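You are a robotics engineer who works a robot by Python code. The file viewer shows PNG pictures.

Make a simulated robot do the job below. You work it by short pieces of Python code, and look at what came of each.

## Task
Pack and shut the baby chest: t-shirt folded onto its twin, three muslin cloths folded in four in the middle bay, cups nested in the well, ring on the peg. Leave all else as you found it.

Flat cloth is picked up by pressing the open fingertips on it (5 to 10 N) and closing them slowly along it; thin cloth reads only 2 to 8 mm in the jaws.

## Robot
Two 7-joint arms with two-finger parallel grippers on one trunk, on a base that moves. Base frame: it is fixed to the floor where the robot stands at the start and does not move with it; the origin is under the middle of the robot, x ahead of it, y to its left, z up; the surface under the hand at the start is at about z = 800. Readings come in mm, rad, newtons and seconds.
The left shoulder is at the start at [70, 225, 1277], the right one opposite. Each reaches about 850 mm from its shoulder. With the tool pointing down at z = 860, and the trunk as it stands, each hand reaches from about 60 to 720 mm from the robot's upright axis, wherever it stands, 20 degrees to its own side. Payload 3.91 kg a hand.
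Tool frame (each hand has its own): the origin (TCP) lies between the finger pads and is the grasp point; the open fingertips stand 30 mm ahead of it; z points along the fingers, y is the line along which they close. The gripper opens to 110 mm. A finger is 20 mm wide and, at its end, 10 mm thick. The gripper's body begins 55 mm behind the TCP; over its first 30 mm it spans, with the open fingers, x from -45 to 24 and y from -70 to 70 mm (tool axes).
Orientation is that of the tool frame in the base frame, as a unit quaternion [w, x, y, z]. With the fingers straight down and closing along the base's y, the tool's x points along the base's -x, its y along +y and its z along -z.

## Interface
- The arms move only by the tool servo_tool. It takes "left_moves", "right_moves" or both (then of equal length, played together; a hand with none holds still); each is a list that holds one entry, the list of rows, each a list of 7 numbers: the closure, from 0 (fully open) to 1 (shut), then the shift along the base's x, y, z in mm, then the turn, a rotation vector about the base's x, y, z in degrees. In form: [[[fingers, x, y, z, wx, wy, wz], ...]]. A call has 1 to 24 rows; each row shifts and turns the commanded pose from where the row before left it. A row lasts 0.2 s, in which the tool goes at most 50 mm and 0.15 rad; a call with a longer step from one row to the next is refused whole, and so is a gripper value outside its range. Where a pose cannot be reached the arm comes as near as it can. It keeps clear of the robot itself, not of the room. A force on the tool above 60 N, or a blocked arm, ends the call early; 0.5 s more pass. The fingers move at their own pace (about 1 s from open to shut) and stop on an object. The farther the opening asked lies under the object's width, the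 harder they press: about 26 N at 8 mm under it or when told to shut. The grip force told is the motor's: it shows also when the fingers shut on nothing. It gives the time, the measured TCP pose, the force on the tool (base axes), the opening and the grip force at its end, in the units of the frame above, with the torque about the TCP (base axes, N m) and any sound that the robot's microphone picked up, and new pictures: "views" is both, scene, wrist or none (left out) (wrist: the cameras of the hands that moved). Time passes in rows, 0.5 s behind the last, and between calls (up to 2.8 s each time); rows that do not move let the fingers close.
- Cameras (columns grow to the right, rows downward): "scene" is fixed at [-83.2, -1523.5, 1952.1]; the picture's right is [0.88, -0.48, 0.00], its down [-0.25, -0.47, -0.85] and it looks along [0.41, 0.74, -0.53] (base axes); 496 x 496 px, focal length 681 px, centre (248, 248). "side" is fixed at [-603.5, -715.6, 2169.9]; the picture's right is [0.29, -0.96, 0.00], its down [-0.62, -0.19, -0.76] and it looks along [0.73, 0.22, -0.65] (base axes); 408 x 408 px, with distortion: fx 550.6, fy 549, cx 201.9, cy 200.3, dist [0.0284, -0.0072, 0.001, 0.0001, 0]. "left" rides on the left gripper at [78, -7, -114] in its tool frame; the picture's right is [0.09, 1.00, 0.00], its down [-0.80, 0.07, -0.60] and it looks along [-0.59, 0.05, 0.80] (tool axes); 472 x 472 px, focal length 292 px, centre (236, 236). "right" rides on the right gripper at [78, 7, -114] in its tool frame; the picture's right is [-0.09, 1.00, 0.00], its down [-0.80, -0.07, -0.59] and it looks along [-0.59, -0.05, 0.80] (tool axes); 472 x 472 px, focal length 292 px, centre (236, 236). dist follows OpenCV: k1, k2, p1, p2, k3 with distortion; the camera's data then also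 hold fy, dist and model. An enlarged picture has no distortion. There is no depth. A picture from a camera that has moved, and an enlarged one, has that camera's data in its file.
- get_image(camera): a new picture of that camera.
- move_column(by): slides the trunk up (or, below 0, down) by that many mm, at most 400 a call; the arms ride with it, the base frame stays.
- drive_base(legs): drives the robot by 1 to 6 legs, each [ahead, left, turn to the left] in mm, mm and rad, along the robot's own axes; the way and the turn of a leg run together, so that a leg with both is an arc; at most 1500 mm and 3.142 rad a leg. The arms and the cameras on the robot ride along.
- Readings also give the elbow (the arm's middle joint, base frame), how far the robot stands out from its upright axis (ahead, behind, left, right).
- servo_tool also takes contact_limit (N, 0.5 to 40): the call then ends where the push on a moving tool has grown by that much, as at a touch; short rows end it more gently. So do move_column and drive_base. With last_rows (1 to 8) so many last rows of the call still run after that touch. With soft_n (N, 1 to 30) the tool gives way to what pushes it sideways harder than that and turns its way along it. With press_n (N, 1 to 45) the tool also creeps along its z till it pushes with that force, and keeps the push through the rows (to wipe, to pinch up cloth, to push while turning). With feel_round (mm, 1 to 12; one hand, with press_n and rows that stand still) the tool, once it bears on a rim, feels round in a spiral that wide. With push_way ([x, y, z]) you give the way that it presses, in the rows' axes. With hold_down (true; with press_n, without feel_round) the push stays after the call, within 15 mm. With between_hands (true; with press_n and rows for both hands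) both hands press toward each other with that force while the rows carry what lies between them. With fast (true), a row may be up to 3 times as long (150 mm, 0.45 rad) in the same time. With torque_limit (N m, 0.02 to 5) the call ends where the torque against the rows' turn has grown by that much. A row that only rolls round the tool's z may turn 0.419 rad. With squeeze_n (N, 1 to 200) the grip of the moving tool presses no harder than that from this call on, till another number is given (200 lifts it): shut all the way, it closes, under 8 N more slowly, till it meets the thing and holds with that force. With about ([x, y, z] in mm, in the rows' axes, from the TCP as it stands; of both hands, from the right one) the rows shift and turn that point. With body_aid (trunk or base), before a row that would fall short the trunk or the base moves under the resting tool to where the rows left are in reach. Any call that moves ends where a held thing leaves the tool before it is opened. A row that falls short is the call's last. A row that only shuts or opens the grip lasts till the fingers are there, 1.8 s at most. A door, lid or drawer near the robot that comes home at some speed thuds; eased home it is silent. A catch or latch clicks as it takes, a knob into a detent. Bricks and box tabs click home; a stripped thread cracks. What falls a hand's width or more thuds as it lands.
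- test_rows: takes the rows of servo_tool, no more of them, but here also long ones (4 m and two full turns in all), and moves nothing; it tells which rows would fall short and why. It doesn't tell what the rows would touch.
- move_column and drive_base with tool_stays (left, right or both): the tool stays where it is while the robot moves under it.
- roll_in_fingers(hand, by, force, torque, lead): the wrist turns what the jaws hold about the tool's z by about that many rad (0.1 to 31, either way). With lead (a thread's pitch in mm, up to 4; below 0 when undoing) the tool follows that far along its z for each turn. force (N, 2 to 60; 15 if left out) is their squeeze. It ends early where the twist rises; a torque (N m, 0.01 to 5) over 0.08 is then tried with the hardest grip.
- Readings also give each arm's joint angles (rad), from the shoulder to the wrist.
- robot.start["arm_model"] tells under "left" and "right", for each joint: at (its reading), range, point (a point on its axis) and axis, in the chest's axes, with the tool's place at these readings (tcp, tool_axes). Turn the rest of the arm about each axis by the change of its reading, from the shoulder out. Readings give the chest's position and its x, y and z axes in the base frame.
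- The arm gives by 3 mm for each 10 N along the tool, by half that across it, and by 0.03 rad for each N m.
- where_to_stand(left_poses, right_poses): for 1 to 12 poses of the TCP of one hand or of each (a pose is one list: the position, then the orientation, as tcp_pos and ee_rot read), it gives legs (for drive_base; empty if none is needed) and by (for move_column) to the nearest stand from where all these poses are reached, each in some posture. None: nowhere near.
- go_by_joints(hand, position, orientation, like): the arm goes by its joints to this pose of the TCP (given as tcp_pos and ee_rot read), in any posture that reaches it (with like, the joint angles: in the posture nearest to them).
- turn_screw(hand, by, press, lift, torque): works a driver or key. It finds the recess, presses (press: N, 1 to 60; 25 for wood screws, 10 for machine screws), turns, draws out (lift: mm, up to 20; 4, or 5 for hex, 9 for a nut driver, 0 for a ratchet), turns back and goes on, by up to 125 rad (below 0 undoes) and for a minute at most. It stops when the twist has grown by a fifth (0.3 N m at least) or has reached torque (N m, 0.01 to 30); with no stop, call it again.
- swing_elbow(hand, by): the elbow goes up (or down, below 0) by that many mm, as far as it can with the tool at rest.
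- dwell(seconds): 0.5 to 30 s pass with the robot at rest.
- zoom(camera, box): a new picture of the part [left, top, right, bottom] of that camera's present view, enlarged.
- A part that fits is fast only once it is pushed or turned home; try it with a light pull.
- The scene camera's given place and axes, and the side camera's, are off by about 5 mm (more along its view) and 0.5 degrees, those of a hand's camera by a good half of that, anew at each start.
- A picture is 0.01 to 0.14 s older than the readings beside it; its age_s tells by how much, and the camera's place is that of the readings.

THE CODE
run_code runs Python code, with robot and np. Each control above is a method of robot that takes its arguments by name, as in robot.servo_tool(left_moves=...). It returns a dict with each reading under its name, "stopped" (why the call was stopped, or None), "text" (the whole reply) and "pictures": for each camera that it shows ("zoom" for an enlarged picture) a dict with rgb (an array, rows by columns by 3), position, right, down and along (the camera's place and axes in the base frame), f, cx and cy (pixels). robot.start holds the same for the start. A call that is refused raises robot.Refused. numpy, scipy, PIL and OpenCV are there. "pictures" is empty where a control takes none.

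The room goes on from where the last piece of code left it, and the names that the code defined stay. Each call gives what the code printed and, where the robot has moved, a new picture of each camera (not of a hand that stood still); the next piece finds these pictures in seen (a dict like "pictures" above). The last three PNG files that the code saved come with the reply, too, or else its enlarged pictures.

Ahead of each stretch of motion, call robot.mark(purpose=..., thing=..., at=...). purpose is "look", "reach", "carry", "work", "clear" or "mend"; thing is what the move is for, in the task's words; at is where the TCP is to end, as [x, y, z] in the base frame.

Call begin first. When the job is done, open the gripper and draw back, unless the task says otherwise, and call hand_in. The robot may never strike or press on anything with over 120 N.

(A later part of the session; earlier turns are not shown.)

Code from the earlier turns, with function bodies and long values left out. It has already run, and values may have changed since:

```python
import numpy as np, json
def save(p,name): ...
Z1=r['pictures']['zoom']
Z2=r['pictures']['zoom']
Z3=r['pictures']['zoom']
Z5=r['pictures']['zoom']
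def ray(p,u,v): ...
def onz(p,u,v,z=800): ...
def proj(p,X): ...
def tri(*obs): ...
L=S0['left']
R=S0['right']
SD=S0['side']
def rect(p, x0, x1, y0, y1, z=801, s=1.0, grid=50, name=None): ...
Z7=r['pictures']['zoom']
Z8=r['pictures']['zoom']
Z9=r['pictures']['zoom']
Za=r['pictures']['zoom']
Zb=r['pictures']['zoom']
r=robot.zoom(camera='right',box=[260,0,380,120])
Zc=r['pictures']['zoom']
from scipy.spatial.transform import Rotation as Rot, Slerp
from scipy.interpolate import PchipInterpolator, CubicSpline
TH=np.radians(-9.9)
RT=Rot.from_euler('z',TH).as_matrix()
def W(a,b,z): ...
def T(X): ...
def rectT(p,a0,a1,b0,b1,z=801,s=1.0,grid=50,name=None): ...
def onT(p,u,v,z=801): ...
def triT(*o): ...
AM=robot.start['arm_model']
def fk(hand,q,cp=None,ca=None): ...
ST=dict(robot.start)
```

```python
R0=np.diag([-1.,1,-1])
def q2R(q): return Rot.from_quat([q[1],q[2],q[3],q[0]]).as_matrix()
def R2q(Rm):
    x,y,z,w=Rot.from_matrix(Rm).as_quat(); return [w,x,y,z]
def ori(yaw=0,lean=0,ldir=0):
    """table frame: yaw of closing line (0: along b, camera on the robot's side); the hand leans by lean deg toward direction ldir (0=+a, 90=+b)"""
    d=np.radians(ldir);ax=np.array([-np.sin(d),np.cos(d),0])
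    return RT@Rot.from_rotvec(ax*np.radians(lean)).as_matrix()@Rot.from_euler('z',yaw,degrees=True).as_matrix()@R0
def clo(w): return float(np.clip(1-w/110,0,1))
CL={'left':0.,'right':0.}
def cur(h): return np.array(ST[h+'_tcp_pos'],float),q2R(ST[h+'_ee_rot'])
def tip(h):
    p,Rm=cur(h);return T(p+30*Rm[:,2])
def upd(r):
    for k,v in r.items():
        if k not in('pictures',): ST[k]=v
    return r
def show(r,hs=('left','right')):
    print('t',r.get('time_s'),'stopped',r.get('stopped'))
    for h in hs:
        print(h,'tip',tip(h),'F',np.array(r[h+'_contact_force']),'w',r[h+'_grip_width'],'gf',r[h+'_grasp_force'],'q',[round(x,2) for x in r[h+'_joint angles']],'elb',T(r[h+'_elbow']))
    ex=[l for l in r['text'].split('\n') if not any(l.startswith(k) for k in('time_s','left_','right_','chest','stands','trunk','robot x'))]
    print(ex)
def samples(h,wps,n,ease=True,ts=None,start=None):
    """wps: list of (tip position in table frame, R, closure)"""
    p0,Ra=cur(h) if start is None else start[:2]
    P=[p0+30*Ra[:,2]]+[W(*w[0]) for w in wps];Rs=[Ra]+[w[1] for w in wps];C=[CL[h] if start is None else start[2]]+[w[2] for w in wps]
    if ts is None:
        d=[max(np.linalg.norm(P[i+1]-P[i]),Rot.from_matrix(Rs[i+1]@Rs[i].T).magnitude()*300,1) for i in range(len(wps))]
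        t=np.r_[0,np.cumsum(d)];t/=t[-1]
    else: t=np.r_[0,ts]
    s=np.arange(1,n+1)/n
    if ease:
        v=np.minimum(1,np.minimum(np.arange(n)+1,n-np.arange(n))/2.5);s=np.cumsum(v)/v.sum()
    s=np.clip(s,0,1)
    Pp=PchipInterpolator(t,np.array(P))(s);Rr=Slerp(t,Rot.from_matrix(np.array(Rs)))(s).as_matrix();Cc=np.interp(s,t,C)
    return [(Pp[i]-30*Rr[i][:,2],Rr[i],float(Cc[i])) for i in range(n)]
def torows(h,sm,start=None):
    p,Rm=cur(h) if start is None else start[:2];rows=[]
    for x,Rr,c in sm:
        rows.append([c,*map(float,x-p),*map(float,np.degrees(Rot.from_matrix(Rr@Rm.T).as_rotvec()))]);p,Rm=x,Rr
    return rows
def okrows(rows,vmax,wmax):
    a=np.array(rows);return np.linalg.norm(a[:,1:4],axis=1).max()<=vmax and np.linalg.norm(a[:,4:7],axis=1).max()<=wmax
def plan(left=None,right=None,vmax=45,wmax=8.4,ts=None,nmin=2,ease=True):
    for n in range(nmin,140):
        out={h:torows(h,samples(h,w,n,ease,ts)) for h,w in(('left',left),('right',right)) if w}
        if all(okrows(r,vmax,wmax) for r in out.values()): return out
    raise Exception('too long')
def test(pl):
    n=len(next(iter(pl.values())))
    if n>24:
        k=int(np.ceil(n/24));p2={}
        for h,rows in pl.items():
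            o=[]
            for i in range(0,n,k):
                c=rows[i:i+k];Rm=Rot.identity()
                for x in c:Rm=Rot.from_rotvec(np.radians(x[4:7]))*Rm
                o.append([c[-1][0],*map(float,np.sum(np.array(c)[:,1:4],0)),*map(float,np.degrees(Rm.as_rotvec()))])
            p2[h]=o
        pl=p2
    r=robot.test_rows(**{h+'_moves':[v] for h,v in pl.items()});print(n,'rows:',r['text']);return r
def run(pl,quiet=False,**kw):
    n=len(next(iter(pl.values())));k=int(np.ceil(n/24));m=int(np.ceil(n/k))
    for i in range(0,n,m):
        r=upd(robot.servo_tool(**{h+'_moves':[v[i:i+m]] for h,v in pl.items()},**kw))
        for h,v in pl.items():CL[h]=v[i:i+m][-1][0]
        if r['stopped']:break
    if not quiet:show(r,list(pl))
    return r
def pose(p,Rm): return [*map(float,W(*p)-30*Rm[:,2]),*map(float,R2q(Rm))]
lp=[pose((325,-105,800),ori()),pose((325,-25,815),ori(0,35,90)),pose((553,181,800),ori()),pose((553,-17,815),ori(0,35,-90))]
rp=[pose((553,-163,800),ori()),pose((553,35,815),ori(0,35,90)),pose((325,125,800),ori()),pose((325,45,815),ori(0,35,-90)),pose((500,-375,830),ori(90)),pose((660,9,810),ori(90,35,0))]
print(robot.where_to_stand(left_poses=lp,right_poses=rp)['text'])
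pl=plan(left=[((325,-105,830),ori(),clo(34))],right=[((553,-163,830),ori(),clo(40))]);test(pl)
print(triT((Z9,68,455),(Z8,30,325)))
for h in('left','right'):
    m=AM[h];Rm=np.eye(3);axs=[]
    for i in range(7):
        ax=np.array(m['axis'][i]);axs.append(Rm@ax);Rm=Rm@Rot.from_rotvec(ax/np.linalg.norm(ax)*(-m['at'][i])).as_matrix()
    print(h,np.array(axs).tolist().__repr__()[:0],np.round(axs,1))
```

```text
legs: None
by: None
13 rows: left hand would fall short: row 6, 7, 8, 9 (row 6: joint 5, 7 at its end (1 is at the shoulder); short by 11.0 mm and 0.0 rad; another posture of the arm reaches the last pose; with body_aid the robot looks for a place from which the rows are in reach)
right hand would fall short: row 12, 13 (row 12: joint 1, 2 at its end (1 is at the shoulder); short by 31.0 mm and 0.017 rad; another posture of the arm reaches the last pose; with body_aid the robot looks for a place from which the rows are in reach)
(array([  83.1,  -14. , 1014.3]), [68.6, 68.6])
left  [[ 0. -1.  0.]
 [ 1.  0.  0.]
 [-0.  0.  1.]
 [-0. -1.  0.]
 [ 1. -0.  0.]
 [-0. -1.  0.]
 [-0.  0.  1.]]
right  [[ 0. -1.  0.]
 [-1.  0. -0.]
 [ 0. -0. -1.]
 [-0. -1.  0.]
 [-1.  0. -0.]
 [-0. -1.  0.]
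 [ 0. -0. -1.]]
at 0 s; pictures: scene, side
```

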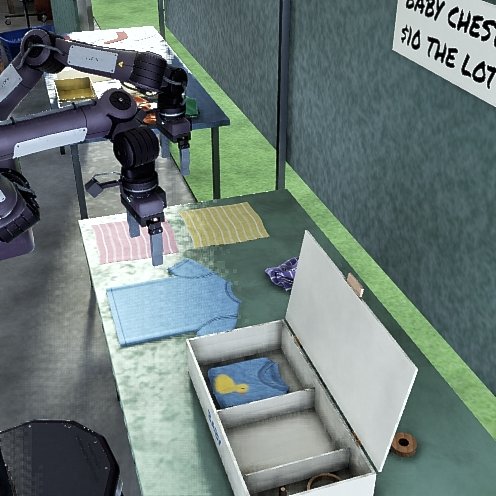

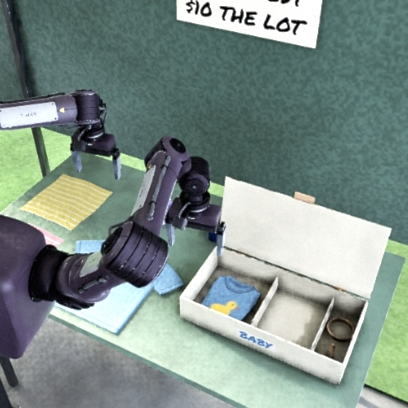

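```python
def rod(ax,a):
    x,y,z=ax;c=np.cos(a);s=np.sin(a);C=1-c
    return np.array([[c+x*x*C,x*y*C-z*s,x*z*C+y*s],[y*x*C+z*s,c+y*y*C,y*z*C-x*s],[z*x*C-y*s,z*y*C+x*s,c+z*z*C]])
AX={'left':np.array([[0,-1,0],[1,0,0],[0,0,1],[0,-1,0],[1,0,0],[0,-1,0],[0,0,1]],float),'right':np.array([[0,-1,0],[-1,0,0],[0,0,-1],[0,-1,0],[-1,0,0],[0,-1,0],[0,0,-1]],float)}
def PT(h):
    s=1 if h=='left' else -1
    return np.array([[70,155*s,0],[70,225*s,0],[70,225*s,-90],[90,225*s,-300],[70,225*s,-585],[70,225*s,-660],[70,225*s,-715],[70,225*s,-850]],float)
PTS={h:PT(h) for h in AX}
LIM=np.array(AM['left']['range'])
def fk2(h,q,stand):
    # stand: (a,b,heading deg in table frame,chest z); all out in table frame
    Rm=rod((0,0,1),np.radians(stand[2]));t=np.array([stand[0],stand[1],stand[3]],float);pts=[];axs=[]
    for i in range(7):
        p=PTS[h][i];pts.append(Rm@p+t);axs.append(Rm@AX[h][i]);Ri=rod(AX[h][i],q[i]);t=Rm@(p-Ri@p)+t;Rm=Rm@Ri
    return Rm@PTS[h][7]+t,Rm@R0,np.array(pts),np.array(axs)
def stand_now():
    x,y,hd=ST['robot x, y, heading'];p=T([x,y,0]);return (p[0],p[1],np.degrees(hd-TH),ST['chest position'][2])
QN=np.array([0.3,0.5,0,1.2,0,-0.9,0])
def ik(h,tp,Rw,stand,q0=None,qn=None,it=60,pull=0.15):
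    Rt=RT.T@Rw;x=np.array(tp,float)-30*Rt[:,2]
    q=np.array(QN if q0 is None else q0,float);mid=LIM.mean(1);hr=(LIM[:,1]-LIM[:,0])/2
    for k in range(it):
        p,Rm,pts,axs=fk2(h,q,stand)
        e=np.r_[(x-p)/300,Rot.from_matrix(Rt@Rm.T).as_rotvec()]
        J=np.vstack([np.cross(axs,p-pts).T/300,axs.T])
        Ji=J.T@np.linalg.inv(J@J.T+1e-3*np.eye(6))
        u=(q-mid)/hr;g=-(u**5)/hr*1.0 if qn is None else (qn-q)*0.3-(u**7)/hr
        dq=Ji@e+(pull if k<it-8 else 0)*(np.eye(7)-np.linalg.pinv(J)@J)@g
        dq*=min(1,0.3/np.abs(dq).max());q=np.clip(q+dq,LIM[:,0],LIM[:,1])
    p,Rm,pts,axs=fk2(h,q,stand)
    return q,np.linalg.norm(x-p),Rot.from_matrix(Rt@Rm.T).magnitude(),pts
def chk(h,lst,stand,q0=None,qn=QN):
    q=q0
    for tp,Rw in lst:
        q,e,er,pts=ik(h,tp,Rw,stand,q,qn)
        print(h,tp,'err %.0f %.2f'%(e,er),[round(float(x),2) for x in q],'elb',pts[3],'j5',pts[4])
    return q
print(stand_now())
for h in AX: print(fk2(h,ST[h+'_joint angles'],stand_now())[0],T(ST[h+'_tcp_pos']))
LP=[((325,-105,800),ori()),((325,-25,815),ori(0,35,90)),((553,181,800),ori()),((553,-17,815),ori(0,35,-90))]
RP=[((553,-163,800),ori()),((553,35,815),ori(0,35,90)),((325,125,800),ori()),((325,45,815),ori(0,35,-90)),((500,-375,830),ori(90)),((660,9,810),ori(90,35,0))]
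for st in[stand_now(),(70,9,0,1277),(70,9,0,1200)]:
    print(st);chk('left',LP,st);chk('right',RP,st)
```

```text
(np.float64(0.4725753526879811), np.float64(4.85352166329067), np.float64(9.728112661460754), 1276.8)
[ 508.4   31.9 1243. ] [ 511.9   26.4 1241.7]
[ 352.1 -362.  1259.8] [ 356.6 -367.8 1257.9]
(np.float64(0.4725753526879811), np.float64(4.85352166329067), np.float64(9.728112661460754), 1276.8)
left (325, -105, 800) err 0 0.00 [0.15, -0.21, -1.08, 1.45, 0.25, -1.71, 0.68] elb [ 95.7 169.4 991.3] j5 [ 267.2  -58.3 1009.6]
left (325, -25, 815) err 56 0.14 [-0.43, -0.4, -0.29, 1.86, 0.3, -1.6, -0.38] elb [ -42.1  101.6 1019.4] j5 [242.1 101.2 989.7]
left (553, 181, 800) err 0 0.00 [0.49, -0.14, -0.25, 1.1, 0.03, -1.61, 0.09] elb [ 194.6  220.  1024.9] j5 [ 478.3  187.4 1016.9]
left (553, -17, 815) err 140 0.19 [0.88, -0.4, -0.93, 0.33, -0.01, -1.72, 0.76] elb [ 266.6  144.8 1114.5] j5 [ 497.4   19.  1002.6]
right (553, -163, 800) err 0 0.00 [0.23, 0.02, 0.05, 1.48, 0.07, -1.71, 0.04] elb [ 195.6 -198.1  989.4] j5 [ 478.8 -165.9 1009.5]
right (553, 35, 815) err 0 0.00 [0.8, -0.24, -0.84, 0.6, 0.16, -1.81, 0.66] elb [ 305.6  -83.8 1086. ] j5 [ 495.7  114.1 1006.2]
right (325, 125, 800) err 0 0.00 [0.08, -0.02, -0.91, 1.68, 0.32, -1.75, 0.77] elb [ 140.1 -178.3  979.1] j5 [ 272.    73.6 1006.9]
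right (325, 45, 815) err 68 0.20 [-0.42, -0.4, -0.13, 2.02, 0.95, -1.59, -0.92] elb [  -5.4 -103.1 1017.5] j5 [ 277.6  -64.9 1011.8]
right (500, -375, 830) err 0 0.00 [0.23, 0.03, 0.76, 1.6, -0.57, -1.83, -1.6] elb [ 193.9 -214.   989. ] j5 [ 427.5 -373.1 1030.9]
right (660, 9, 810) err 99 0.05 [1.17, -0.14, 0.14, 0.03, 0.0, -1.75, -1.29] elb [ 378.4 -117.9 1179.8] j5 [ 624.1  -33.1 1061.2]
(70, 9, 0, 1277)
left (325, -105, 800) err 0 0.00 [0.06, -0.01, -1.16, 1.71, 0.28, -1.75, 0.88] elb [165.2 212.9 978.1] j5 [ 278.1  -48.  1006.8]
left (325, -25, 815) err 62 0.21 [-0.76, -0.4, -0.27, 2.12, 0.36, -1.5, -0.54] elb [ -35.4  111.8 1065.5] j5 [ 243.3  100.3 1003.6]
left (553, 181, 800) err 0 0.00 [0.13, -0.0, -0.16, 1.6, 0.12, -1.73, 0.04] elb [198.3 230.3 982.1] j5 [ 479.   184.1 1007.9]
left (553, -17, 815) err 0 0.00 [0.68, -0.31, -1.02, 0.77, 0.15, -1.9, 0.73] elb [ 324.3  125.7 1065.6] j5 [ 500.1  -90.5 1002.5]
right (553, -163, 800) err 0 0.00 [0.13, -0.01, -0.15, 1.6, 0.08, -1.73, 0.07] elb [ 197.9 -211.1  982. ] j5 [ 479.2 -168.3 1007.9]
right (553, 35, 815) err 0 0.00 [0.68, -0.31, -1.02, 0.77, 0.15, -1.9, 0.73] elb [ 324.3 -107.7 1065.6] j5 [ 500.1  108.5 1002.5]
right (325, 125, 800) err 0 0.00 [0.06, -0.01, -1.16, 1.7, 0.29, -1.75, 0.88] elb [ 166.  -193.2  978.3] j5 [ 278.    68.1 1006.8]
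right (325, 45, 815) err 62 0.21 [-0.77, -0.4, -0.27, 2.12, 0.32, -1.49, -0.51] elb [ -36.3  -93.8 1066.3] j5 [ 242.   -82.4 1002.7]
right (500, -375, 830) err 0 0.00 [0.14, -0.07, 0.61, 1.73, -0.54, -1.85, -1.64] elb [ 199.  -205.6  982.4] j5 [ 428.  -369.8 1029.6]
right (660, 9, 810) err 80 0.05 [0.96, -0.34, -0.01, 0.34, -0.01, -1.87, -1.25] elb [ 383.3 -114.9 1132.1] j5 [ 639.1  -21.6 1045.7]
(70, 9, 0, 1200)
left (325, -105, 800) err 0 0.00 [0.1, -0.05, -1.14, 1.87, 0.19, -1.96, 0.96] elb [178.4 201.9 903.5] j5 [285.5 -48.  991.5]
left (325, -25, 815) err 0 0.00 [-0.66, -0.3, -0.54, 2.3, 0.62, -1.65, -0.37] elb [-21.5 135.5 966.3] j5 [ 255.2   75.9 1005.7]
left (553, 181, 800) err 0 0.00 [0.19, 0.02, -0.18, 1.76, 0.14, -1.94, 0.04] elb [215.1 235.9 908.9] j5 [483.2 184.  992.7]
left (553, -17, 815) err 21 0.11 [0.71, -0.25, -0.99, 1.02, 0.1, -2.01, 0.73] elb [334.6 142.7 989.8] j5 [505.  -86.6 988.6]
right (553, -163, 800) err 0 0.00 [0.19, 0.01, -0.17, 1.76, 0.12, -1.94, 0.06] elb [ 214.6 -216.2  908.7] j5 [ 483.2 -166.9  992.8]
right (553, 35, 815) err 21 0.11 [0.71, -0.25, -0.99, 1.02, 0.1, -2.01, 0.73] elb [ 334.6 -124.7  989.8] j5 [505.  104.6 988.6]
right (325, 125, 800) err 0 0.00 [0.1, -0.05, -1.15, 1.86, 0.2, -1.96, 0.96] elb [ 179.5 -182.4  903.8] j5 [285.4  68.  991.5]
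right (325, 45, 815) err 0 0.00 [-0.67, -0.3, -0.55, 2.3, 0.61, -1.64, -0.35] elb [ -21.6 -117.2  966.5] j5 [ 254.9  -56.7 1005.6]
right (500, -375, 830) err 8 0.04 [0.19, -0.04, 0.53, 1.89, -0.29, -2.01, -1.83] elb [ 213.4 -213.8  908.4] j5 [ 435.6 -357.7 1015.8]
right (660, 9, 810) err 55 0.03 [1.07, -0.35, 0.03, 0.33, -0.01, -1.98, -1.23] elb [ 396.8 -113.5 1081.8] j5 [ 660.4  -21.  1022.4]
at 0 s; pictures: none, as the robot has not moved
```

```python
rng=np.random.default_rng(0)
def marg(q): return float(np.minimum(q-LIM[:,0],LIM[:,1]-q).min())
def sing(h,q,stand):
    p,Rm,pts,axs=fk2(h,q,stand);J=np.vstack([np.cross(axs,p-pts).T/300,axs.T]);return np.linalg.svd(J,compute_uv=False)[-1]
def allik(h,tp,Rw,stand,n=60):
    out=[]
    for i in range(n):
        q,e,er,pts=ik(h,tp,Rw,stand,rng.uniform(LIM[:,0],LIM[:,1]),None,it=28,pull=0.0)
        if e<1 and er<0.01: out.append((q,pts))
    return out
def pr(h,tp,Rw,st,n=80,k=8):
    o=allik(h,tp,Rw,st,n);o.sort(key=lambda x:x[1][3][2])
    print(h,tp,len(o))
    for q,pts in o[::max(1,len(o)//k)]: print('   ',[round(float(x),2) for x in q],'m %.2f s %.2f'%(marg(q),sing(h,q,st)),'elb',pts[3])
import time;t0=time.time()
for st in[(70,9,0,1277),(110,9,0,1380)]:
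    print(st)
    for tp,Rw in LP: pr('left',tp,Rw,st)
print(time.time()-t0)
```

```text
(70, 9, 0, 1277)
left (325, -105, 800) 13
    [0.03, -0.02, -1.11, 1.72, 0.11, -1.74, 1.0] m 0.26 s 0.45 elb [157.9 211.3 977.7]
    [0.04, -0.01, -1.12, 1.71, 0.15, -1.75, 0.97] m 0.26 s 0.45 elb [159.6 211.8 977.8]
    [0.04, -0.01, -1.12, 1.71, 0.16, -1.75, 0.97] m 0.26 s 0.45 elb [159.7 211.8 977.8]
    [-0.03, -0.07, -0.96, 1.7, -0.37, -1.75, 1.32] m 0.26 s 0.44 elb [141.6 197.8 978.5]
    [-0.04, -0.07, -0.95, 1.7, -0.39, -1.75, 1.33] m 0.26 s 0.44 elb [141.2 197.2 978.6]
    [0.1, -0.01, -1.24, 1.69, 0.53, -1.76, 0.71] m 0.25 s 0.42 elb [177.7 212.4 979.5]
    [0.2, -0.03, -1.37, 1.63, 0.97, -1.8, 0.41] m 0.20 s 0.36 elb [204.  204.2 984.7]
    [0.29, -0.06, -1.47, 1.57, 1.26, -1.87, 0.22] m 0.14 s 0.30 elb [227.4 194.7 992. ]
    [-0.13, -0.36, -0.59, 1.52, -1.47, -1.94, 2.04] m 0.00 s 0.27 elb [ 120.7  117.7 1000.4]
    [0.37, -0.09, -1.56, 1.52, 1.47, -1.94, 0.1] m 0.00 s 0.26 elb [ 248.3  187.3 1000.4]
    [0.37, -0.09, -1.56, 1.52, 1.47, -1.94, 0.1] m 0.00 s 0.26 elb [ 248.3  187.3 1000.4]
    [1.17, -0.18, -1.87, 1.55, -1.34, -0.39, -2.97] m 0.03 s 0.44 elb [ 406.3  162.6 1157.1]
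    [1.56, -0.37, -2.2, 1.63, -0.95, -0.05, -2.72] m 0.03 s 0.44 elb [ 413.2  109.4 1261.7]
left (325, -25, 815) 14
    [-0.19, 0.36, -0.5, 2.03, -1.23, -0.82, 1.89] m 0.24 s 0.25 elb [103.7 330.5 994.5]
    [-0.18, 0.37, -0.52, 2.03, -1.22, -0.81, 1.89] m 0.25 s 0.25 elb [106.7 334.1 995.5]
    [-0.17, 0.39, -0.53, 2.04, -1.21, -0.8, 1.91] m 0.26 s 0.25 elb [110.4 338.7 996.7]
    [0.24, 0.7, -1.04, 2.07, -0.9, -0.59, 2.16] m 0.44 s 0.30 elb [ 207.2  413.2 1045.1]
    [0.38, 0.74, -1.2, 2.08, -0.82, -0.55, 2.22] m 0.43 s 0.32 elb [ 234.1  422.9 1062.9]
    [0.41, 0.75, -1.23, 2.08, -0.81, -0.54, 2.24] m 0.43 s 0.32 elb [ 239.4  424.3 1066.6]
    [0.54, 0.77, -1.37, 2.09, -0.74, -0.51, 2.29] m 0.43 s 0.33 elb [ 260.7  428.5 1082. ]
    [0.76, 0.77, -1.62, 2.09, -0.62, -0.46, 2.38] m 0.42 s 0.34 elb [ 297.   429.5 1111.1]
    [0.98, 0.74, -1.86, 2.1, -0.5, -0.42, 2.48] m 0.41 s 0.35 elb [ 331.   422.5 1141.5]
    [1.03, 0.73, -1.92, 2.1, -0.47, -0.42, 2.5] m 0.41 s 0.35 elb [ 339.   419.6 1149.2]
    [1.04, 0.73, -1.93, 2.1, -0.47, -0.41, 2.5] m 0.41 s 0.35 elb [ 340.4  419.1 1150.5]
    [1.16, 0.68, -2.06, 2.11, -0.39, -0.4, 2.56] m 0.41 s 0.35 elb [ 359.6  409.3 1170.2]
    [1.19, 0.67, -2.1, 2.11, -0.37, -0.39, 2.58] m 0.40 s 0.35 elb [ 364.7  406.1 1175.6]
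    [1.44, 0.49, -2.39, 2.12, -0.16, -0.36, 2.74] m 0.17 s 0.36 elb [ 406.5  363.9 1227.2]
left (553, 181, 800) 20
    [0.13, -0.03, -0.08, 1.6, -0.14, -1.73, 0.23] m 0.27 s 0.48 elb [197.4 222.1 982.1]
    [0.17, 0.05, -0.3, 1.57, 0.58, -1.75, -0.29] m 0.26 s 0.44 elb [209.7 243.  984.7]
    [0.22, -0.15, 0.18, 1.5, -1.02, -1.79, 0.86] m 0.22 s 0.35 elb [223.3 192.4 991.1]
    [0.28, -0.2, 0.29, 1.42, -1.31, -1.85, 1.07] m 0.15 s 0.27 elb [240.5 179.3 999. ]
    [0.31, -0.23, 0.35, 1.38, -1.44, -1.89, 1.16] m 0.03 s 0.24 elb [ 248.6  171.9 1003.6]
    [0.32, -0.24, 0.36, 1.37, -1.47, -1.9, 1.18] m 0.00 s 0.23 elb [ 250.9  169.6 1005. ]
    [0.92, 0.58, -1.19, 1.38, -1.45, -0.52, 2.23] m 0.02 s 0.40 elb [ 352.   383.5 1125. ]
    [0.95, 0.59, -1.24, 1.39, -1.43, -0.48, 2.25] m 0.04 s 0.40 elb [ 355.4  385.5 1131.9]
    [1.0, 0.6, -1.32, 1.4, -1.39, -0.44, 2.27] m 0.07 s 0.40 elb [ 360.4  387.9 1142.3]
    [1.31, 0.6, -1.81, 1.46, -1.17, -0.17, 2.43] m 0.30 s 0.41 elb [ 389.4  386.5 1206.9]
left (553, -17, 815) 18
    [0.67, -0.32, -0.9, 0.77, -0.19, -1.9, 1.01] m 0.08 s 0.25 elb [ 324.5  125.1 1066. ]
    [0.68, -0.31, -1.03, 0.77, 0.19, -1.9, 0.69] m 0.09 s 0.24 elb [ 324.5  125.1 1066.1]
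    [0.68, -0.32, -0.87, 0.76, -0.27, -1.9, 1.08] m 0.08 s 0.24 elb [ 325.   123.8 1067.2]
    [0.68, -0.33, -0.86, 0.75, -0.31, -1.9, 1.11] m 0.07 s 0.24 elb [ 325.4  123.  1067.9]
    [0.68, -0.33, -0.85, 0.74, -0.35, -1.9, 1.14] m 0.07 s 0.24 elb [ 325.8  122.2 1068.7]
    [0.7, -0.33, -1.1, 0.72, 0.42, -1.9, 0.5] m 0.07 s 0.23 elb [ 325.4  119.3 1069.9]
    [0.69, -0.34, -0.82, 0.72, -0.43, -1.9, 1.21] m 0.06 s 0.23 elb [ 327.1  120.  1071.1]
    [0.72, -0.39, -1.17, 0.61, 0.7, -1.89, 0.26] m 0.01 s 0.19 elb [ 325.2  103.7 1079.2]
    [0.76, -0.4, -0.7, 0.57, -0.78, -1.88, 1.52] m 0.01 s 0.18 elb [ 337.8  106.3 1090. ]
(110, 9, 0, 1380)
left (325, -105, 800) 21
    [-0.02, 0.02, -1.18, 1.48, 0.1, -1.46, 1.08] m 0.42 s 0.42 elb [ 182.2  220.3 1079.7]
    [-0.04, -0.01, -1.2, 1.47, 0.35, -1.45, 0.85] m 0.39 s 0.41 elb [ 175.2  213.4 1080.1]
    [0.06, 0.02, -1.13, 1.45, -0.51, -1.44, 1.63] m 0.42 s 0.39 elb [ 206.2  221.8 1080.7]
    [0.1, 0.01, -1.13, 1.42, -0.7, -1.43, 1.82] m 0.41 s 0.36 elb [ 218.5  218.5 1082.2]
    [-0.14, -0.17, -1.15, 1.35, 1.04, -1.34, 0.12] m 0.23 s 0.29 elb [ 147.4  164.3 1089.3]
    [0.32, -0.04, -1.28, 1.31, -1.17, -1.25, 2.42] m 0.29 s 0.27 elb [ 279.8  204.3 1097.9]
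    [0.36, -0.04, -1.32, 1.31, -1.2, -1.21, 2.49] m 0.26 s 0.27 elb [ 289.2  202.8 1101.6]
    [0.48, -0.06, -1.46, 1.29, -1.25, -1.08, 2.66] m 0.22 s 0.31 elb [ 318.6  197.6 1115.7]
    [0.55, -0.07, -1.54, 1.29, -1.26, -1.0, 2.74] m 0.21 s 0.33 elb [ 335.   193.7 1125.5]
    [0.75, -0.13, -1.8, 1.3, -1.21, -0.75, 2.96] m 0.04 s 0.41 elb [ 378.8  176.4 1161.9]
    [1.07, -0.3, -2.19, 1.35, -1.03, -0.38, -3.0] m 0.00 s 0.41 elb [ 420.5  128.5 1233.7]
left (325, -25, 815) 19
    [-0.41, 0.29, -0.48, 1.8, -0.8, -0.76, 1.29] m 0.66 s 0.30 elb [  79.5  311.1 1107.3]
    [-0.38, 0.34, -0.54, 1.8, -0.78, -0.73, 1.34] m 0.68 s 0.31 elb [  90.4  324.5 1107.6]
    [-0.31, 0.41, -0.63, 1.8, -0.75, -0.68, 1.42] m 0.71 s 0.32 elb [ 109.   343.9 1109.3]
    [-0.63, -0.19, -0.09, 1.79, -0.86, -1.02, 0.74] m 0.22 s 0.23 elb [  22.8  176.7 1130.2]
    [0.16, 0.68, -1.25, 1.83, -0.51, -0.5, 1.83] m 0.68 s 0.37 elb [ 225.8  407.8 1139. ]
    [-0.69, -0.4, 0.03, 1.8, -0.76, -1.13, 0.42] m 0.00 s 0.22 elb [  20.1  117.3 1153.7]
    [0.55, 0.7, -1.72, 1.84, -0.33, -0.42, 2.08] m 0.67 s 0.39 elb [ 305.3  411.2 1171.9]
    [0.69, 0.67, -1.88, 1.84, -0.26, -0.41, 2.17] m 0.67 s 0.39 elb [ 332.   405.2 1185.1]
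    [0.81, 0.63, -2.04, 1.85, -0.19, -0.39, 2.25] m 0.53 s 0.39 elb [ 357.4  395.6 1198.9]
    [1.04, 0.49, -2.33, 1.85, -0.03, -0.38, 2.45] m 0.23 s 0.40 elb [ 407.4  361.7 1230.4]
left (553, 181, 800) 34
    [0.01, 0.01, -0.13, 1.45, -0.13, -1.46, 0.26] m 0.42 s 0.43 elb [ 202.2  235.5 1080.2]
    [0.01, -0.04, -0.17, 1.44, 0.31, -1.45, -0.14] m 0.36 s 0.42 elb [ 202.5  219.3 1080.5]
    [0.01, -0.05, -0.17, 1.43, 0.4, -1.45, -0.23] m 0.35 s 0.41 elb [ 204.2  215.2 1080.9]
    [0.11, 0.13, -0.13, 1.36, -0.87, -1.39, 0.98] m 0.53 s 0.33 elb [ 232.6  268.8 1086. ]
    [0.15, -0.31, 0.02, 1.28, 1.17, -1.23, -1.12] m 0.09 s 0.28 elb [ 243.   143.1 1100.4]
    [0.26, 0.29, -0.36, 1.27, -1.2, -1.19, 1.47] m 0.27 s 0.29 elb [ 273.   311.9 1104.9]
    [0.47, 0.46, -0.77, 1.26, -1.24, -0.89, 1.8] m 0.22 s 0.38 elb [ 316.4  355.3 1141.1]
    [0.98, 0.57, -1.65, 1.32, -1.04, -0.37, 2.23] m 0.43 s 0.40 elb [ 397.1  380.2 1232.1]
    [1.44, 0.34, -2.47, 1.41, -0.62, 0.01, 2.71] m 0.09 s 0.41 elb [ 462.8  321.2 1327.1]
left (553, -17, 815) 0
4.394906759262085
at 0 s; pictures: none, as the robot has not moved
```

```python
def ony(p,u,v,y):
    o,d=ray(p,u,v);return o+d*(y-o[1])/d[1]
for y in(-130,-100,100,130): print(y,ony(Z9,68,455,y),ony(Z8,25,325,y),ony(Z8,75,125,y))
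for z in (200,250,300,350): print(z,[onz(Z7,u,v,z) for u,v in((0,405),(50,387),(110,392),(152,412),(170,470))],onz(Zc,330,108,z))
LP=[((325,-105,800),ori()),((325,-25,815),ori(0,25,90)),((553,181,800),ori()),((553,-10,815),ori(0,20,-90)),((325,60,800),ori(90)),((650,60,815),ori(90,15,0))]
RP=[((553,-163,800),ori()),((553,28,815),ori(0,20,90)),((325,125,800),ori()),((325,45,815),ori(0,25,-90)),((325,9,800),ori(90)),((650,9,815),ori(90,15,0))]
for st in[(70,9,0,1300),(100,9,0,1320),(130,9,0,1340)]:
    print(st);chk('left',LP,st);chk('right',RP,st)
```

```text
-130 [ 118.5 -130.  1121. ] [ -65.8 -130.  1143.5] [ 131.2 -130.  1324.8]
-100 [ 122.8 -100.  1103.1] [ -38.3 -100.  1090.9] [ 168.8 -100.  1281.5]
100 [151.7 100.  983.8] [145.4 100.  740.4] [419.7 100.  992.9]
130 [156.1 130.  965.9] [172.9 130.  687.8] [457.3 130.  949.6]
200 [array([-44.5, 300.7, 200. ]), array([ 73.1, 301.6, 200. ]), array([195.3, 216.8, 200. ]), array([263.4, 108.6, 200. ]), array([244.4, -70.2, 200. ])] [258.6 -66.6 200. ]
250 [array([-45.6, 248.7, 250. ]), array([ 68.6, 249.5, 250. ]), array([187.3, 167.1, 250. ]), array([253.5,  62. , 250. ]), array([ 235.1, -111.7,  250. ])] [256.6 -81.5 250. ]
300 [array([-46.7, 196.6, 300. ]), array([ 64.2, 197.4, 300. ]), array([179.4, 117.5, 300. ]), array([243.6,  15.4, 300. ]), array([ 225.7, -153.2,  300. ])] [254.5 -96.5 300. ]
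350 [array([-47.8, 144.6, 350. ]), array([ 59.7, 145.4, 350. ]), array([171.4,  67.8, 350. ]), array([233.7, -31.2, 350. ]), array([ 216.4, -194.7,  350. ])] [ 252.4 -111.4  350. ]
(70, 9, 0, 1300)
left (325, -105, 800) err 0 0.00 [0.04, -0.01, -1.16, 1.65, 0.32, -1.68, 0.84] elb [ 161.1  212.2 1000.9] j5 [ 275.3  -49.4 1011.5]
left (325, -25, 815) err 0 0.00 [-0.66, -0.25, -0.38, 2.06, -0.04, -1.41, 0.19] elb [ -22.5  152.1 1060.7] j5 [ 252.3   85.8 1019.4]
left (553, 181, 800) err 0 0.00 [0.12, -0.01, -0.14, 1.55, 0.06, -1.67, 0.08] elb [ 195.9  227.8 1004.6] j5 [ 478.6  187.  1012.6]
left (553, -10, 815) err 0 0.00 [0.52, -0.18, -0.86, 1.05, 0.2, -1.79, 0.61] elb [ 297.   165.1 1053. ] j5 [ 492.8  -40.5 1021. ]
left (325, 60, 800) err 0 0.00 [-0.14, 0.36, -1.02, 2.02, 0.83, -1.66, 1.8] elb [ 111.   325.  1014.9] j5 [ 252.2   76.7 1013. ]
left (650, 60, 815) err 0 0.00 [0.92, -0.3, -0.11, 0.35, 0.36, -1.55, 1.52] elb [ 380.3  144.5 1142.9] j5 [ 635.    56.3 1048.4]
right (553, -163, 800) err 0 0.00 [0.12, -0.01, -0.14, 1.55, 0.06, -1.67, 0.08] elb [ 195.9 -209.8 1004.6] j5 [ 478.6 -169.  1012.6]
right (553, 28, 815) err 0 0.00 [0.52, -0.18, -0.86, 1.05, 0.2, -1.79, 0.61] elb [ 297.  -147.1 1053. ] j5 [ 492.8   58.5 1021. ]
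right (325, 125, 800) err 0 0.00 [0.05, -0.02, -1.16, 1.64, 0.32, -1.68, 0.84] elb [ 161.9 -192.5 1001.1] j5 [ 275.2   69.5 1011.6]
right (325, 45, 815) err 0 0.00 [-0.66, -0.25, -0.39, 2.05, -0.03, -1.41, 0.2] elb [ -21.8 -135.3 1059.8] j5 [ 252.4  -66.3 1019.2]
right (325, 9, 800) err 0 0.00 [-0.24, 0.17, -0.73, 1.95, -0.4, -1.67, -0.43] elb [  84.  -252.6 1006.9] j5 [ 294.   -58.9 1012.7]
right (650, 9, 815) err 9 0.01 [0.95, -0.33, -0.12, 0.3, 0.0, -1.53, -1.23] elb [ 381.3 -115.8 1151.2] j5 [ 630.6  -17.6 1052.2]
(100, 9, 0, 1320)
left (325, -105, 800) err 0 0.00 [0.02, 0.02, -1.23, 1.64, 0.37, -1.63, 0.87] elb [ 181.2  221.3 1019.8] j5 [ 276.5  -47.9 1015.6]
left (325, -25, 815) err 0 0.00 [-0.73, -0.19, -0.37, 2.05, -0.2, -1.31, 0.35] elb [ -11.2  171.1 1088.4] j5 [ 257.    98.8 1021.4]
left (553, 181, 800) err 0 0.00 [0.02, -0.0, -0.15, 1.6, 0.04, -1.63, 0.11] elb [ 196.   230.8 1020.5] j5 [ 478.5  188.9 1015.9]
left (553, -10, 815) err 0 0.00 [0.45, -0.14, -0.92, 1.11, 0.21, -1.78, 0.64] elb [ 309.   175.6 1059.9] j5 [ 494.3  -38.6 1022.2]
left (325, 60, 800) err 0 0.00 [-0.19, 0.38, -1.08, 2.0, 0.95, -1.58, 1.73] elb [ 126.2  328.5 1038. ] j5 [ 251.    72.2 1019.4]
left (650, 60, 815) err 0 0.00 [0.76, -0.3, -0.2, 0.54, 0.6, -1.6, 1.33] elb [ 381.3  141.5 1127.1] j5 [ 636.1   42.2 1044.5]
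right (553, -163, 800) err 0 0.00 [0.02, 0.0, -0.15, 1.6, 0.06, -1.63, 0.09] elb [ 196.  -213.  1020.5] j5 [ 478.4 -169.9 1015.9]
right (553, 28, 815) err 0 0.00 [0.45, -0.14, -0.92, 1.11, 0.21, -1.78, 0.64] elb [ 309.  -157.6 1059.9] j5 [ 494.2   56.6 1022.2]
right (325, 125, 800) err 0 0.00 [0.02, 0.01, -1.23, 1.63, 0.37, -1.63, 0.86] elb [ 181.9 -201.5 1019.9] j5 [ 276.3   68.1 1015.6]
right (325, 45, 815) err 0 0.00 [-0.72, -0.18, -0.38, 2.04, -0.19, -1.31, 0.36] elb [ -10.4 -154.4 1087.5] j5 [ 257.1  -79.  1021.4]
right (325, 9, 800) err 0 0.00 [-0.24, 0.25, -0.81, 1.94, -0.42, -1.6, -0.3] elb [ 112.5 -275.5 1030.9] j5 [ 302.5  -62.5 1018. ]
right (650, 9, 815) err 0 0.00 [0.86, -0.29, -0.15, 0.38, -0.37, -1.52, -0.88] elb [ 401.2 -128.4 1148.9] j5 [ 652.3  -38.9 1046.3]
(130, 9, 0, 1340)
left (325, -105, 800) err 0 0.00 [-0.01, 0.04, -1.3, 1.62, 0.43, -1.57, 0.88] elb [ 202.   227.6 1039.4] j5 [ 277.   -47.4 1019.9]
left (325, -25, 815) err 0 0.00 [-0.76, -0.08, -0.39, 2.02, -0.29, -1.2, 0.51] elb [   7.9  203.6 1110.7] j5 [ 263.8  110.1 1024.7]
left (553, 181, 800) err 0 0.00 [-0.08, 0.01, -0.15, 1.65, 0.01, -1.57, 0.14] elb [ 197.   234.5 1039.3] j5 [ 478.7  191.3 1019.9]
left (553, -10, 815) err 0 0.00 [0.38, -0.11, -0.97, 1.17, 0.23, -1.76, 0.68] elb [ 321.8  185.1 1069.5] j5 [ 495.7  -36.9 1024.1]
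left (325, 60, 800) err 0 0.00 [-0.27, 0.34, -1.1, 1.95, 1.13, -1.47, 1.57] elb [ 132.3  318.3 1059.4] j5 [ 250.4   60.1 1027.5]
left (650, 60, 815) err 0 0.00 [0.63, -0.29, -0.26, 0.69, 0.7, -1.62, 1.26] elb [ 383.9  144.2 1119.8] j5 [ 637.2   36.9 1042.4]
right (553, -163, 800) err 0 0.00 [-0.08, 0.01, -0.16, 1.65, 0.05, -1.57, 0.11] elb [ 197.  -216.5 1039.3] j5 [ 478.4 -171.  1019.9]
right (553, 28, 815) err 0 0.00 [0.38, -0.11, -0.97, 1.17, 0.23, -1.76, 0.68] elb [ 321.8 -167.1 1069.5] j5 [ 495.6   55.  1024. ]
right (325, 125, 800) err 0 0.00 [-0.01, 0.04, -1.31, 1.61, 0.44, -1.57, 0.87] elb [ 202.5 -207.5 1039.5] j5 [ 276.6   67.7 1019.9]
right (325, 45, 815) err 0 0.00 [-0.76, -0.07, -0.4, 2.02, -0.28, -1.2, 0.5] elb [   8.7 -186.4 1110. ] j5 [ 263.8  -90.1 1024.7]
right (325, 9, 800) err 0 0.00 [-0.22, 0.33, -0.93, 1.92, -0.42, -1.53, -0.19] elb [ 149.8 -298.3 1055.2] j5 [ 311.1  -64.6 1023.4]
right (650, 9, 815) err 0 0.00 [0.72, -0.26, -0.18, 0.56, -0.54, -1.55, -0.72] elb [ 404.4 -135.6 1134.7] j5 [ 659.7  -47.6 1041.4]
at 0 s; pictures: none, as the robot has not moved
```

```python
def leg_to(a,b,hd):
    s=stand_now();d=np.array([a-s[0],b-s[1]]);h0=np.radians(s[2]);dh=np.radians(hd)-h0
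    c,sn=np.cos(h0),np.sin(h0);l=np.array([c*d[0]+sn*d[1],-sn*d[0]+c*d[1]])
    if abs(dh)>1e-4:
        V=np.array([[np.sin(dh),-(1-np.cos(dh))],[1-np.cos(dh),np.sin(dh)]])/dh;l=np.linalg.solve(V,l)
    return [float(l[0]),float(l[1]),float(dh)]
def mark(purpose,thing,p,Rm=None):
    Rm=ori() if Rm is None else Rm
    robot.mark(purpose=purpose,thing=thing,at=[round(float(x),1) for x in W(*p)-30*Rm[:,2]])
mark('reach','t-shirt',(553,-163,800))
r=upd(robot.drive_base(legs=[leg_to(100,9,0)]));show(r);print(stand_now())
r=upd(robot.move_column(by=50));print(stand_now())
st=stand_now()
for h,tp in(('left',(325,-95,900)),('right',(545,-150,930))):
    q1,e,er,pts=ik(h,tp,ori(),st,None,QN);q0=np.array(ST[h+'_joint angles']);print(h,q1.tolist(),e)
    for s in np.linspace(0,1,9):
        p,Rm,pts,_=fk2(h,q0+(q1-q0)*s,st);print(p+30*Rm[:,2],Rm[:,2],pts[3],pts[5])
```

```text
t 1.9 stopped None
left tip [ 610.6  -57.  1211.7] F [-0.7  0.2 -0.5] w 109.9 gf 0.0 q [2.4, -0.22, -2.16, 1.07, -1.35, 1.06, 2.73] elb [ 375.   148.7 1483.1]
right tip [ 390.3 -418.8 1227.5] F [ 0.3 -0.5 -0.6] w 109.9 gf 0.0 q [0.45, 2.49, -0.15, 2.1, -1.47, 0.91, 1.86] elb [  86.9 -405.1 1498. ]
[]
(np.float64(98.96677440429822), np.float64(7.019798003414506), np.float64(-0.012169855763239888), 1276.8)
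(np.float64(98.8510705616548), np.float64(7.1011160260020425), np.float64(-0.012169855763239888), 1327.0)
left [0.048592471861003884, 0.039482486591178145, -1.1990557031387035, 1.904960968033402, 0.19028400557239228, -1.891242385706029, 1.0180659531246807] 2.360884497795176e-13
[ 604.3  -52.2 1262.9] [ 0.  0. -1.] [ 373.1  149.8 1531.8] [ 603.7  -52.6 1482.9]
[ 607.2  -98.9 1132.8] [ 0.  -0.1 -1. ] [ 424.5  158.1 1466.9] [ 603.2  -85.4 1352.3]
[ 569.8 -176.6 1036. ] [ 0.  -0.3 -1. ] [ 455.6  166.7 1389.6] [ 562.4 -115.9 1247.3]
[ 515.2 -258.2  992.7] [ 0.1 -0.5 -0.8] [ 463.5  175.6 1306.2] [ 500.5 -140.7 1178.1]
[ 476.8 -312.4  993.7] [ 0.2 -0.7 -0.7] [ 447.2  184.9 1223.5] [ 437.1 -156.4 1143.6]
[ 467.  -317.4 1002.1] [ 0.4 -0.7 -0.6] [ 408.   194.5 1148.6] [ 386.6 -160.7 1133.9]
[ 462.5 -270.   983.6] [ 0.5 -0.5 -0.7] [ 348.7  204.5 1087.6] [ 354.4 -151.9 1134.4]
[ 422.3 -186.8  937.6] [ 0.4 -0.3 -0.9] [ 274.2  214.7 1045.9] [ 337.1 -129.7 1132.2]
[325. -95. 900.] [-0. -0. -1.] [ 190.7  225.3 1027.2] [ 325.  -95. 1120.]
right [0.08544576716427311, 0.03479120997663873, -0.23425045442530462, 1.8907936450283782, 0.13834443475100983, -1.9693608014975479, 0.10291423017756715] 2.2737367544323206e-13
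[ 383.6 -414.2 1279. ] [ 0. -0. -1.] [  84.7 -403.5 1548.1] [ 383.6 -414.1 1499. ]
[ 483.  -420.1 1222.7] [ 0.2  0.  -1. ] [ 121.  -466.  1489.9] [ 430.2 -424.9 1436.2]
[ 583.5 -393.5 1184.3] [ 0.5  0.1 -0.9] [ 157.2 -505.4 1414.3] [ 470.6 -415.7 1371.8]
[ 665.5 -361.  1166.2] [ 0.7  0.1 -0.7] [ 189.  -517.9 1328.2] [ 502.7 -389.8 1311.3]
[ 717.2 -343.7 1150.4] [ 0.9  0.  -0.5] [ 212.8 -502.4 1240.1] [ 525.7 -351.8 1258.6]
[ 731.9 -338.8 1112.5] [ 0.9 -0.2 -0.5] [ 226.6 -460.2 1158.7] [ 540.4 -305.8 1215.6]
[ 705.7 -320.5 1044.5] [ 0.7 -0.3 -0.6] [ 230.3 -395.5 1092.3] [ 547.6 -255.4 1183. ]
[ 639.6 -259.6  968.9] [ 0.4 -0.3 -0.9] [ 225.1 -314.1 1047.8] [ 548.8 -202.9 1161. ]
[ 545. -150.  930.] [-0.  0. -1.] [ 213.8 -223.7 1029.8] [ 545. -150. 1150.]
at 3 s; pictures: scene, right, left, side
```

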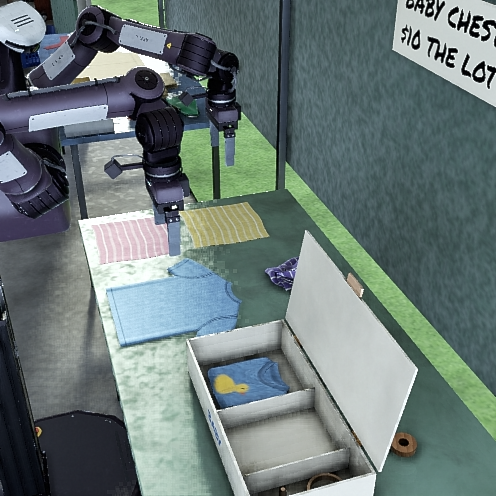

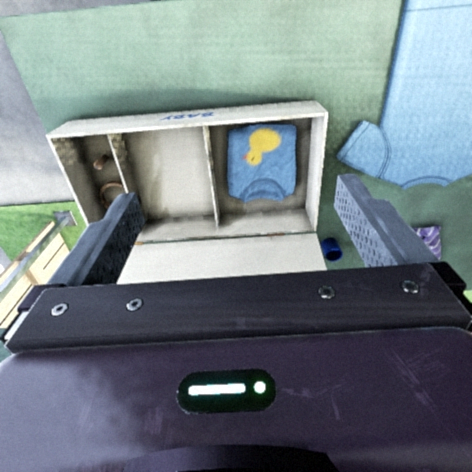

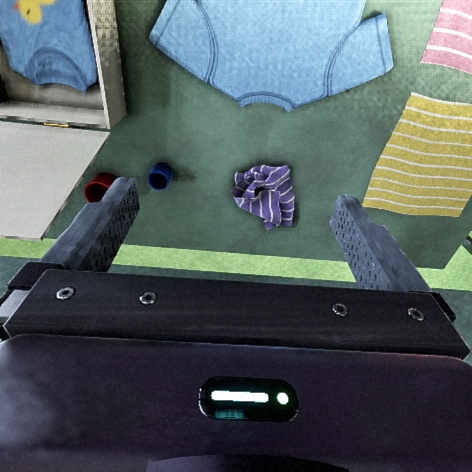

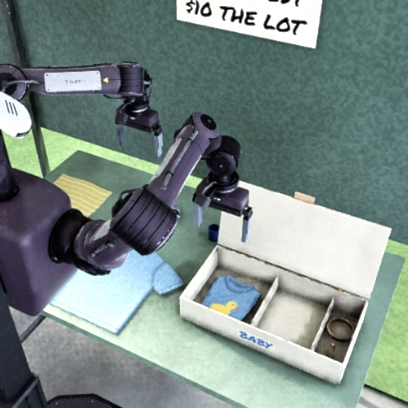

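```python
P1=dict(seen)
r=robot.zoom(camera='left',box=[225,155,304,234]); Zp=r['pictures']['zoom']; save(Zp,'z1.png')
r=robot.zoom(camera='left',box=[60,120,190,250]); Zcup=r['pictures']['zoom']; save(Zcup,'z2.png')
r=robot.zoom(camera='right',box=[30,80,230,280]); Zch=r['pictures']['zoom']; save(Zch,'z3.png')
def boxd(p,lo,hi): return np.linalg.norm(np.maximum(0,np.maximum(np.array(lo)-p,p-np.array(hi))),axis=-1)
LA=np.arctan2(52,249)
def lidd(p):
    d=p-np.array([690,0,895]);u=np.array([np.sin(LA),0,np.cos(LA)]);n=np.array([np.cos(LA),0,-np.sin(LA)])
    l=np.stack([d@u,p[...,1],d@n],-1)
    return np.minimum(boxd(l,(0,-770,0),(256,-268,10)),boxd(l,(250,-550,-5),(290,-490,15)))
def handpts(p,Rm):
    loc=[(x,y,30) for x in(-10,10) for y in(-65,65)]+[(x,y,z) for x in(-45,24) for y in(-70,0,70) for z in(-55,-110)]+[(100,0,-114),(80,0,-90),(80,0,-140)]
    return p+np.array(loc)@Rm.T
def jpath(h,tp,Rw,qn=QN):
    st=stand_now();q1,e,er,pts=ik(h,tp,Rw,st,None,qn);q0=np.array(ST[h+'_joint angles']);o=[]
    a=fk2(h,q0,st)[0];b=fk2(h,q1,st)[0];u=(b-a)/np.linalg.norm(b-a)
    for s in np.linspace(0,1,25):
        p,Rm,pts,_=fk2(h,q0+(q1-q0)*s,st);hp=handpts(p,Rm)
        o.append((np.linalg.norm(np.cross(p-a,u)),lidd(hp).min(),boxd(hp,(445,-768,800),(690,-266,895)).min(),hp[:,2].min()))
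    o=np.array(o);print(h,tp,[round(float(x),2) for x in q1],'e %.0f dev %.0f lid %.0f chest %.0f zmin %.0f'%(e,o[:,0].max(),*o[:,1:].min(0)));return q1
for tp in((325,-95,880),(553,181,880),(553,181,850),(350,50,880)): jpath('left',tp,ori())
for tp in((545,-150,880),(325,125,880),(325,125,850),(350,-100,880),(400,-150,880),(325,0,880)): jpath('right',tp,ori())
```

```text
left (325, -95, 880) [0.04, 0.05, -1.2, 1.86, 0.22, -1.84, 1.0] e 0 dev 224 lid 128 chest 51 zmin 880
left (553, 181, 880) [0.05, 0.02, -0.17, 1.78, 0.11, -1.83, 0.06] e 0 dev 289 lid 76 chest 221 zmin 880
left (553, 181, 850) [0.03, 0.01, -0.16, 1.71, 0.09, -1.74, 0.07] e 0 dev 290 lid 64 chest 221 zmin 850
left (350, 50, 880) [-0.24, 0.33, -0.82, 2.19, 0.17, -1.79, 0.71] e 0 dev 280 lid 157 chest 99 zmin 880
right (545, -150, 880) [0.04, 0.02, -0.22, 1.8, 0.12, -1.83, 0.1] e 0 dev 248 lid 0 chest 9 zmin 880
right (325, 125, 880) [0.06, 0.01, -1.23, 1.81, 0.23, -1.83, 1.0] e 0 dev 316 lid 69 chest 0 zmin 810
right (325, 125, 850) [0.05, 0.02, -1.23, 1.74, 0.28, -1.75, 0.96] e 0 dev 318 lid 64 chest 0 zmin 788
right (350, -100, 880) [-0.44, 0.36, -0.58, 2.29, 0.19, -1.73, 0.49] e 0 dev 204 lid 94 chest 28 zmin 871
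right (400, -150, 880) [-0.43, 0.19, -0.32, 2.23, 0.17, -1.77, 0.2] e 0 dev 208 lid 59 chest 9 zmin 877
right (325, 0, 880) [-0.17, 0.32, -0.99, 2.16, 0.15, -1.8, 0.87] e 0 dev 247 lid 103 chest 6 zmin 849
at 3 s; pictures: z1.png, z2.png, z3.png
```

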